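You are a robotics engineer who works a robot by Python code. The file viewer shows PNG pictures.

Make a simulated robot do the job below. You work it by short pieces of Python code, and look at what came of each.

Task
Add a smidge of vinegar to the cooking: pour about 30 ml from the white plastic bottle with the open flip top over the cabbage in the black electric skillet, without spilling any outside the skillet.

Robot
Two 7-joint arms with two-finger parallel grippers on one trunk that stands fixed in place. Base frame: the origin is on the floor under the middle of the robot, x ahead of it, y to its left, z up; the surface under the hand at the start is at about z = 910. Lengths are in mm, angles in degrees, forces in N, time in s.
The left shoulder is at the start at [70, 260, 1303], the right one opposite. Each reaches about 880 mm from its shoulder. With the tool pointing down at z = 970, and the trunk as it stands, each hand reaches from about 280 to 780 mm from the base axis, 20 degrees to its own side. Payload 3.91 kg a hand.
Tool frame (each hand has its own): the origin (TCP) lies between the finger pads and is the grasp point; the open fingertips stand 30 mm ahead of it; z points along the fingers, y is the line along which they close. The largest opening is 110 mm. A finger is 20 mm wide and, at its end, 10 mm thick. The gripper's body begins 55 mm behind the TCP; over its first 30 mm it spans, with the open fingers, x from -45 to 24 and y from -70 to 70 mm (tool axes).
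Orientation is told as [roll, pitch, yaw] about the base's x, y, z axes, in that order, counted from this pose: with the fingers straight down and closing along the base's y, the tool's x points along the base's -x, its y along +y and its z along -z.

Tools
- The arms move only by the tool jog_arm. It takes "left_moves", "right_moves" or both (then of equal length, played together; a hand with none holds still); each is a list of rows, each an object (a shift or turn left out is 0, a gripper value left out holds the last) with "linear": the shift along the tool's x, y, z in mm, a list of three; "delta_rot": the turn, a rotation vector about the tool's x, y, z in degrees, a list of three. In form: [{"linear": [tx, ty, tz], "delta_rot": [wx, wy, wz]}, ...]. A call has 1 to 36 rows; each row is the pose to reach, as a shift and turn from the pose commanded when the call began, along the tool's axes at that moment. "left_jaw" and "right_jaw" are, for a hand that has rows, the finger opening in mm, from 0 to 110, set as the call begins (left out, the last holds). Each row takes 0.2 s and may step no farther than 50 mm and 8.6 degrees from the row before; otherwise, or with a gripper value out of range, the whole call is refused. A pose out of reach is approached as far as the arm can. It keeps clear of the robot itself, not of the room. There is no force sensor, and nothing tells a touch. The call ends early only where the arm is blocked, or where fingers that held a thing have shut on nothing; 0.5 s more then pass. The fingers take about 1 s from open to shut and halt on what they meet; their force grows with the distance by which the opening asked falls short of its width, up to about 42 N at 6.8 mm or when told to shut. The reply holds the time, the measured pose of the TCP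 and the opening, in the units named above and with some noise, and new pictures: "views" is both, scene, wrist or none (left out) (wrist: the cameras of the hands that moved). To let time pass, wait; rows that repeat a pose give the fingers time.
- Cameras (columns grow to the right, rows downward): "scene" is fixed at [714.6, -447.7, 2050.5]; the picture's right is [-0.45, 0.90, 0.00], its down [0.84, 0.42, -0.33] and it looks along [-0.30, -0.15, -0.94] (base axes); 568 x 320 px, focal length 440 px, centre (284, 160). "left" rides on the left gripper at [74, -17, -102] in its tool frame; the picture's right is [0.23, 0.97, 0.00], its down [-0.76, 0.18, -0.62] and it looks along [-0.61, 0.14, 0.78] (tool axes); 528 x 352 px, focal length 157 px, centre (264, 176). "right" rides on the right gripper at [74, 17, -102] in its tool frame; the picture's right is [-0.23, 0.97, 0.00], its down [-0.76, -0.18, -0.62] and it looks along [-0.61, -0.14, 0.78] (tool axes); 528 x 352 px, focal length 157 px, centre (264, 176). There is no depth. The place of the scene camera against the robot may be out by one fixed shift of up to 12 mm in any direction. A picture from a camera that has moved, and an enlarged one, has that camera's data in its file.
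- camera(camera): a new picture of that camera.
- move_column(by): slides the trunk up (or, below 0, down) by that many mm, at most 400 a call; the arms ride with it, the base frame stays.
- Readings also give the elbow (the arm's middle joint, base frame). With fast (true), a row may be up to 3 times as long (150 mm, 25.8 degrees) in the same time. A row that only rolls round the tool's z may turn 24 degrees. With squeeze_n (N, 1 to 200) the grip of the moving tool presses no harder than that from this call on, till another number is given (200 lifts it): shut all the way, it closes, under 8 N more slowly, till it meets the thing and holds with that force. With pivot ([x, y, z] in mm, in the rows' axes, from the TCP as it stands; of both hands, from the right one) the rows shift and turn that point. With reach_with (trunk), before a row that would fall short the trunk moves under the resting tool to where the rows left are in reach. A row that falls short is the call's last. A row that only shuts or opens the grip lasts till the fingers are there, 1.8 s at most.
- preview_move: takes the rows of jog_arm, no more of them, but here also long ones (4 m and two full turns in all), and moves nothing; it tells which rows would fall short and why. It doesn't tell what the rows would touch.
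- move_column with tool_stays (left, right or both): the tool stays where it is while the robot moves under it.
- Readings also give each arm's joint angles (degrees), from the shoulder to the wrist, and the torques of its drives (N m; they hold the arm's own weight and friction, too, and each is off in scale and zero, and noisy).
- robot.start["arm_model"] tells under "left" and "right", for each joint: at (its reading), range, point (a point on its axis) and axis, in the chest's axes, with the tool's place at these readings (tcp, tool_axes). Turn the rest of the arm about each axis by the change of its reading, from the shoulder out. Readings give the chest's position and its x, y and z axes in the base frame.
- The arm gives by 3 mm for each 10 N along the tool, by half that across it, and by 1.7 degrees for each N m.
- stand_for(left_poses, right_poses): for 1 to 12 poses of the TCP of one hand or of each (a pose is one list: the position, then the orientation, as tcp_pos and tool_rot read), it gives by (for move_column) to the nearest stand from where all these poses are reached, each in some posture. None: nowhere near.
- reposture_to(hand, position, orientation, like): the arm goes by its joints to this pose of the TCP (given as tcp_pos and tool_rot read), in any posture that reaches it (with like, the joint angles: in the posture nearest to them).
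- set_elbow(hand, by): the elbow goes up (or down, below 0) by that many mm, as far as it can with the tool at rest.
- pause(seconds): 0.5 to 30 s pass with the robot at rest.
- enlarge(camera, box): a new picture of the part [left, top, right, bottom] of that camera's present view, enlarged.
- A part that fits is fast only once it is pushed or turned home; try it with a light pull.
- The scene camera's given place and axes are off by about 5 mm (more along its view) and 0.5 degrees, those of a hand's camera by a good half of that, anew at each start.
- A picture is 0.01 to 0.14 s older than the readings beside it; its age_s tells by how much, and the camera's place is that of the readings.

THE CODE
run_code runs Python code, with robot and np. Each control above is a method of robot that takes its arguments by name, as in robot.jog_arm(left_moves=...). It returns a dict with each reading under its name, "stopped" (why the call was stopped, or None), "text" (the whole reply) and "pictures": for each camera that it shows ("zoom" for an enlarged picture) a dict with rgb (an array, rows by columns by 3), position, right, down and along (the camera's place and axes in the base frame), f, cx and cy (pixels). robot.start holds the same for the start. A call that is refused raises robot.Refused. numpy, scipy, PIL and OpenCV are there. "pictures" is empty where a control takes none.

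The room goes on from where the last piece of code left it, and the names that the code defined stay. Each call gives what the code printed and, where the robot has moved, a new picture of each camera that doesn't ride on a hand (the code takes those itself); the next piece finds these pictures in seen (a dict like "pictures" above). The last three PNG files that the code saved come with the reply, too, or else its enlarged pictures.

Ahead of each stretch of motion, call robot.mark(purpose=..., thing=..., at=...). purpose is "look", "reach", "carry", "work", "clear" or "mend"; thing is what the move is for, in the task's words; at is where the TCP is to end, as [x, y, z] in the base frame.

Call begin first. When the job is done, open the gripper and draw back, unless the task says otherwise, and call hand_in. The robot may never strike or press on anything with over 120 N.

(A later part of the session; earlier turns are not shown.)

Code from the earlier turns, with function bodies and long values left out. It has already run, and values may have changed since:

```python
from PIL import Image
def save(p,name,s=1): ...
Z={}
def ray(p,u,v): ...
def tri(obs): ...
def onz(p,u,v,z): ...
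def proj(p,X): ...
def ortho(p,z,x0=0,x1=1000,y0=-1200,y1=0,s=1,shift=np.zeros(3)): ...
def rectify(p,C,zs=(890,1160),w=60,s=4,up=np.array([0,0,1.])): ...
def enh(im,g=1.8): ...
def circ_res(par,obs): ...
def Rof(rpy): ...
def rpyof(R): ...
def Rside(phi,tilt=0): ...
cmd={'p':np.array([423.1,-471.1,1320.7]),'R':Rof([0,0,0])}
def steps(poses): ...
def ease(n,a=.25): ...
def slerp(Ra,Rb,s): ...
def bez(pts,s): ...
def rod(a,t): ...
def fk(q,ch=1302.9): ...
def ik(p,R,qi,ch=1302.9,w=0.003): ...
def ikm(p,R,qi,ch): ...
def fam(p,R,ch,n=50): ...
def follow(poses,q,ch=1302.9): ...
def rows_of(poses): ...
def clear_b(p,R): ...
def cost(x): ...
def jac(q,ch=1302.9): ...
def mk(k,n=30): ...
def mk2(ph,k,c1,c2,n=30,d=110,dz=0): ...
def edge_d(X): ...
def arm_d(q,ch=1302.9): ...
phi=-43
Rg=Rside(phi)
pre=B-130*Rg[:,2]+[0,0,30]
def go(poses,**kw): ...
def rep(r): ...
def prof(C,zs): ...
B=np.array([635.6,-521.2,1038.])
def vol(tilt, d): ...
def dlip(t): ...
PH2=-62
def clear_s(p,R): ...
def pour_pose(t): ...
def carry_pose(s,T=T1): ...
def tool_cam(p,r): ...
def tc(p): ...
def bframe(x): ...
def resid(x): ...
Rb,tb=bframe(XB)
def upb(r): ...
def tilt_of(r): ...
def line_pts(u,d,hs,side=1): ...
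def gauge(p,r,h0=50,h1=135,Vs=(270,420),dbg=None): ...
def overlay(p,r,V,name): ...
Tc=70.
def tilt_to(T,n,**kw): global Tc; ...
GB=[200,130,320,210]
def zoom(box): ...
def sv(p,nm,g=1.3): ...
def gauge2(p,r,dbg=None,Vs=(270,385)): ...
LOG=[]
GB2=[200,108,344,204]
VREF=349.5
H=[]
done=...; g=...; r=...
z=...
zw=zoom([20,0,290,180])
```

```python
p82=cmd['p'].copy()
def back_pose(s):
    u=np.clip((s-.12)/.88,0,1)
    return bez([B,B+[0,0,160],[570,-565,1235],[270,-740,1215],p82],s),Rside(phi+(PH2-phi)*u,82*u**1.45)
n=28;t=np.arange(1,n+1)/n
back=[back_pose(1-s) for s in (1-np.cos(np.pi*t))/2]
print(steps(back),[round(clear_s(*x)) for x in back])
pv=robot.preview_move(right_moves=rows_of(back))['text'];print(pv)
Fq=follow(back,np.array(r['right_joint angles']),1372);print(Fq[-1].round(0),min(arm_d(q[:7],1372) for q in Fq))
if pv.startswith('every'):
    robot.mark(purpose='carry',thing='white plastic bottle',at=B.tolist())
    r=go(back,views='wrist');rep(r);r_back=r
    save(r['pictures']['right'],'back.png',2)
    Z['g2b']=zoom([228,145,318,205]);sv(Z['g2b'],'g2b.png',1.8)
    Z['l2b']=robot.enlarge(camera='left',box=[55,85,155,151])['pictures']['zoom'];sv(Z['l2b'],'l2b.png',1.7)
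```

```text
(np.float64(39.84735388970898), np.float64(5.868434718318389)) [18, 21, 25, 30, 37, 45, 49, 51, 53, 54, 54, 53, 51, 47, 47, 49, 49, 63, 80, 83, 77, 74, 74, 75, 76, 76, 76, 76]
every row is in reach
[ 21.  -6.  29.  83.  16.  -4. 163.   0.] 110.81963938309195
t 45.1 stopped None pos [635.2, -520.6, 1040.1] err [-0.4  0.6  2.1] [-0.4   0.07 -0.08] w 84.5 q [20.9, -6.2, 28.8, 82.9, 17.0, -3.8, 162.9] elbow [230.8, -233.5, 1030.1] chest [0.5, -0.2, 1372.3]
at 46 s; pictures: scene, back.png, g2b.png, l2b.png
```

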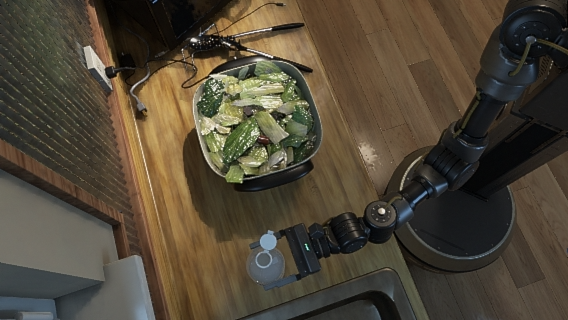

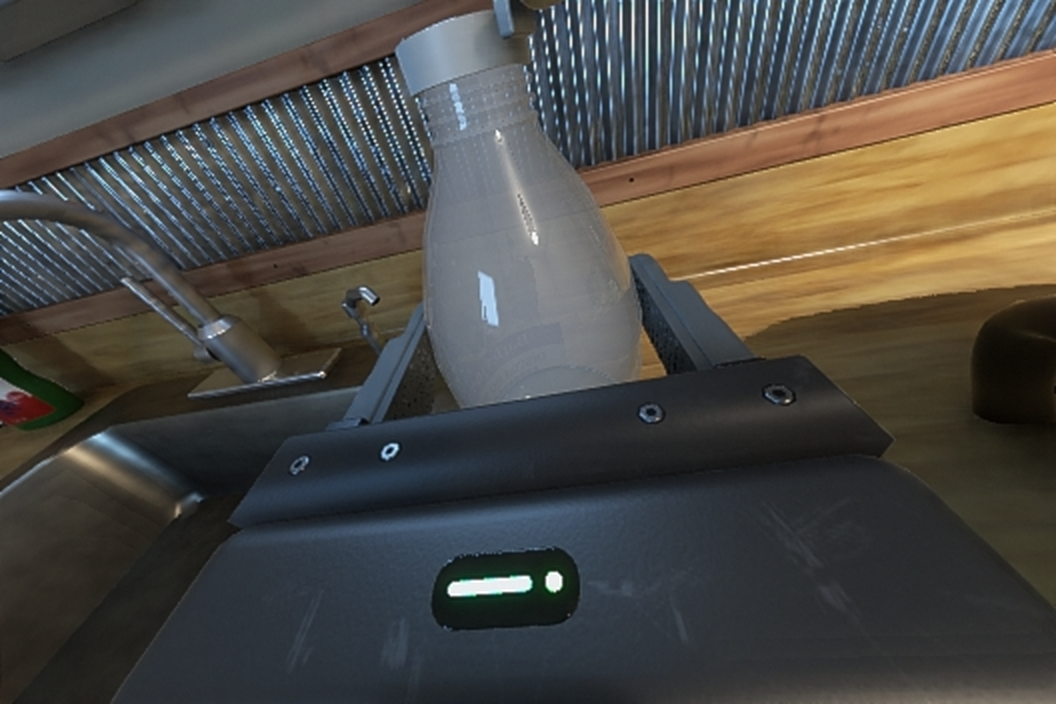

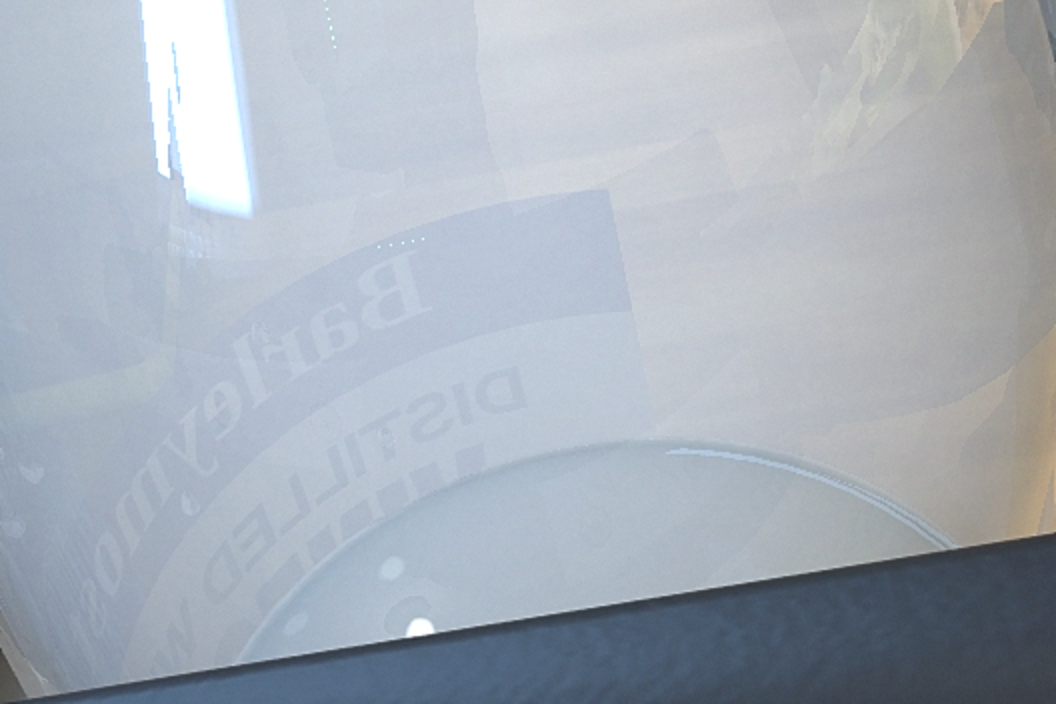

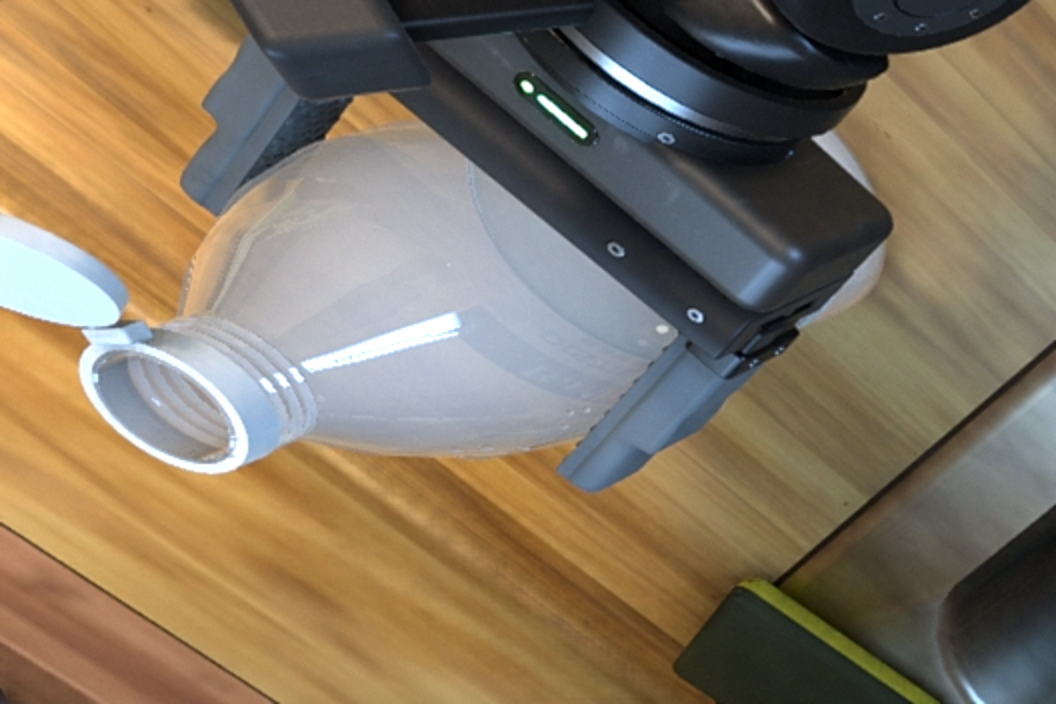

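```python
def hfar(p,u,v):
    o,d=ray(tc(p),u/2,v/2);X=(o+np.linspace(170,260,4000)[:,None]*d-tb)@Rb
    return np.interp(40.2,np.hypot(X[:,1],X[:,2]),X[:,0])+119.5
a=hfar(Z['g2'],646,397)-hfar(Z['g2'],634,315);b=hfar(Z['g2b'],653,438)-hfar(Z['g2b'],633,312)
print('level drop',a-b,'ml',(a-b)*np.pi*40**2/1000)
robot.mark(purpose='clear',thing='white plastic bottle',at=pre.tolist())
r=go([(B,Rg)],right_jaw=110);rep(r)
if r['right_width']>105:
    pa=[(bez([B,B-65*Rg[:,2]+[0,0,4],pre],s),Rg) for s in ease(8,.3)]
    r=go(pa,views='wrist');rep(r)
    Z['p3b']=zoom([228,140,318,200]);Image.fromarray(enh(Z['p3b']['rgb'],1.8)).resize((528*3,352*3),Image.BICUBIC).save('p3b.png')
    sv(robot.enlarge(camera='scene',box=[180,45,335,200])['pictures']['zoom'],'s1.png',1.1)
    sv(robot.enlarge(camera='scene',box=[180,170,335,300])['pictures']['zoom'],'s2.png',1.5)
```

```text
level drop 6.195787099090211 ml 31.143422773933153
t 47.5 stopped None pos [635.2, -521.5, 1039.0] err [-0.4 -0.3  1. ] [-0.2   0.05 -0.09] w 109.8 q [21.0, -6.1, 28.9, 82.7, 17.0, -3.7, 163.0] elbow [232.5, -233.2, 1031.8] chest [-0.0, 0.3, 1372.3]
t 49.5 stopped None pos [541.7, -433.5, 1071.4] err [-0.22 -2.16  1.4 ] [-0.1   0.05 -0.09] w 109.8 q [4.2, -8.9, 8.2, 108.5, 35.8, -12.0, 159.8] elbow [127.2, -204.8, 1002.1] chest [-0.2, -0.2, 1373.0]
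at 50 s; pictures: scene, p3b.png, s1.png, s2.png
```

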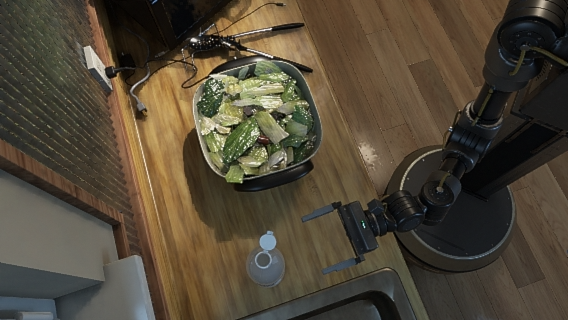

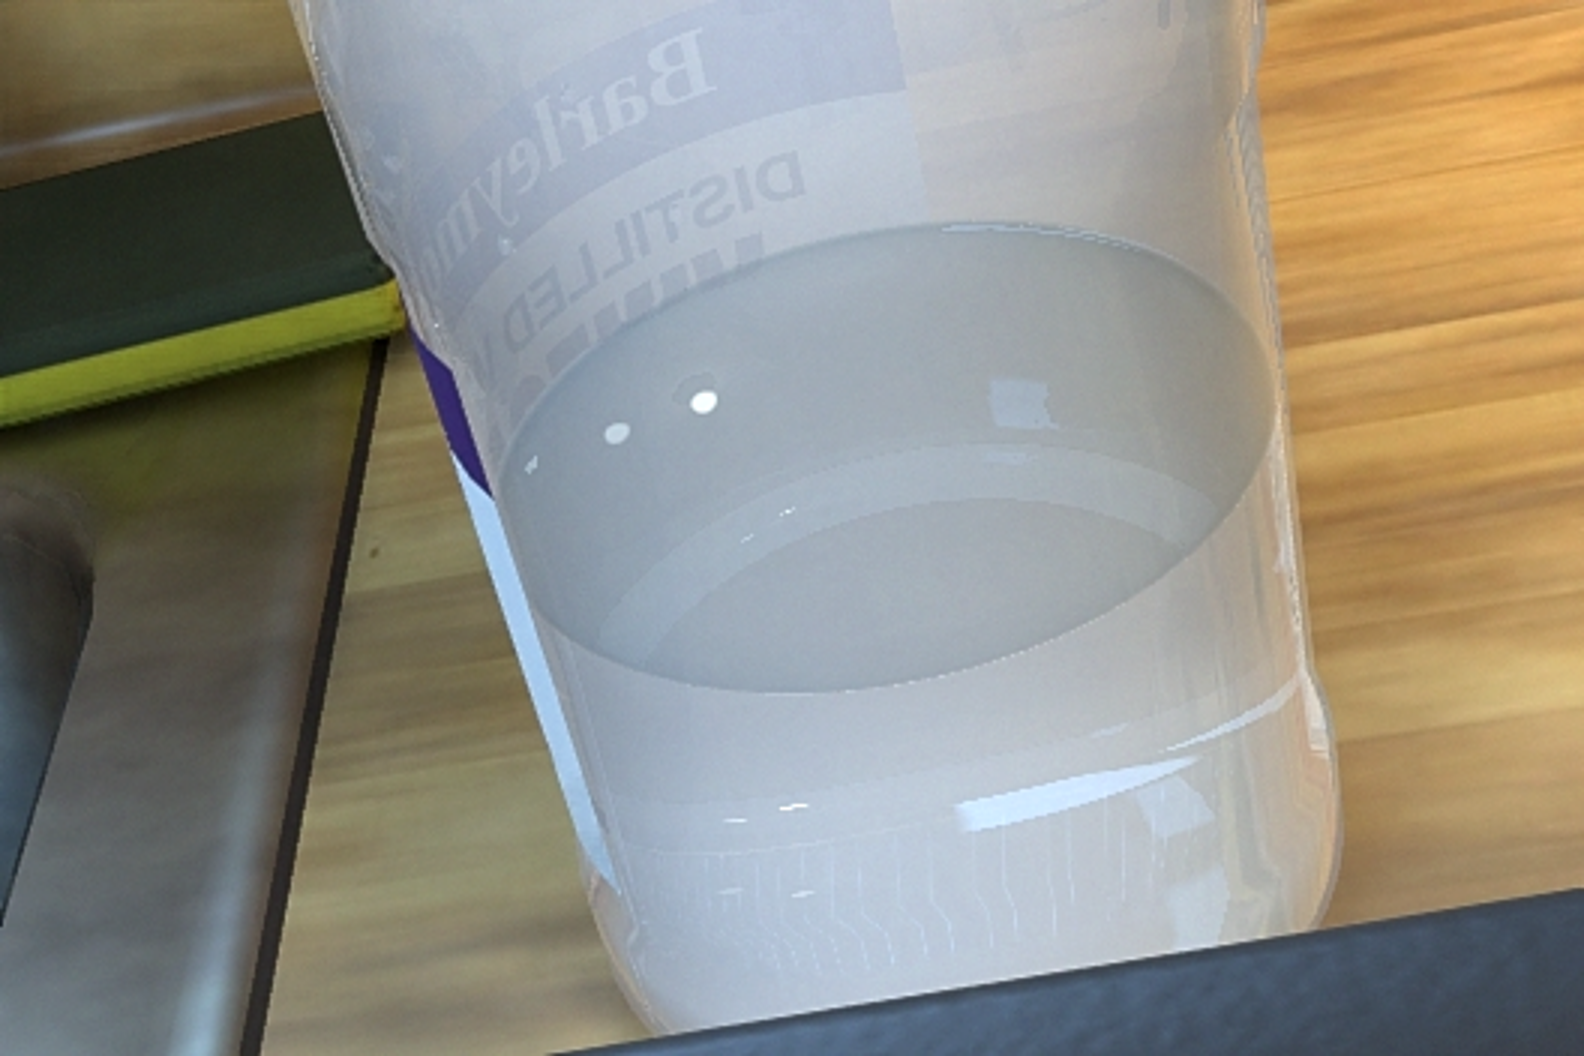

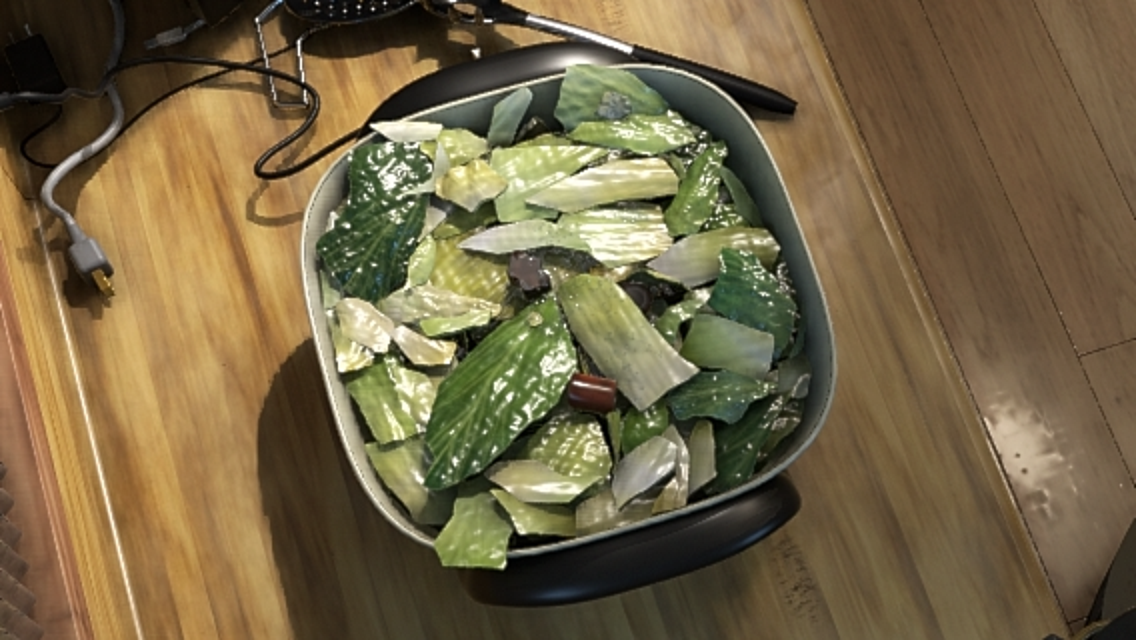

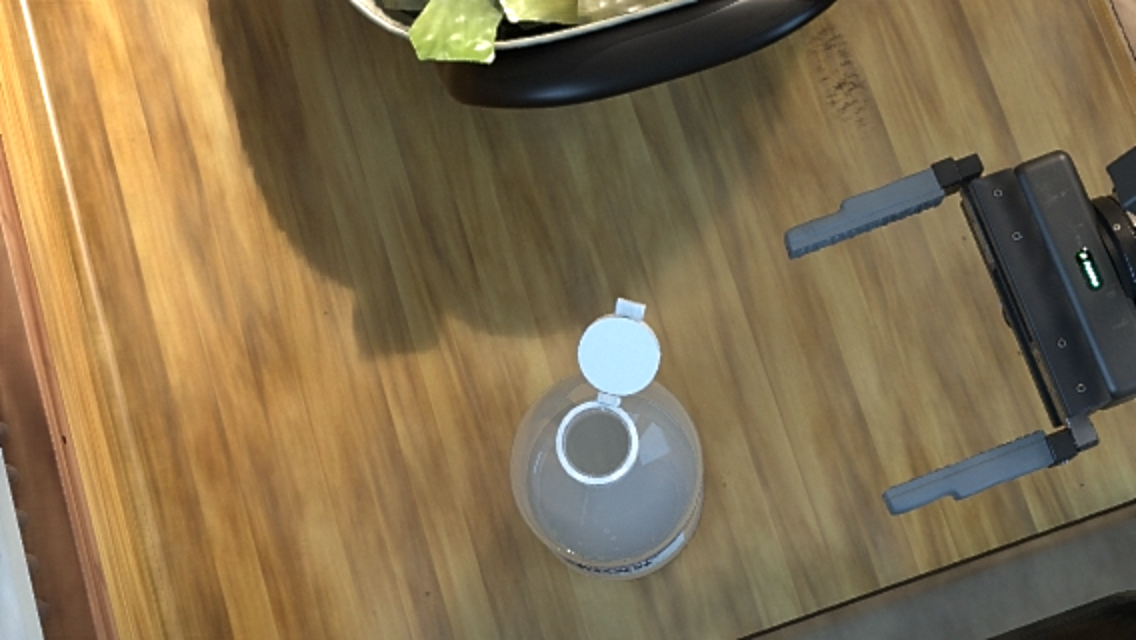

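Request:
hand_in()

```text
Handed in.
```

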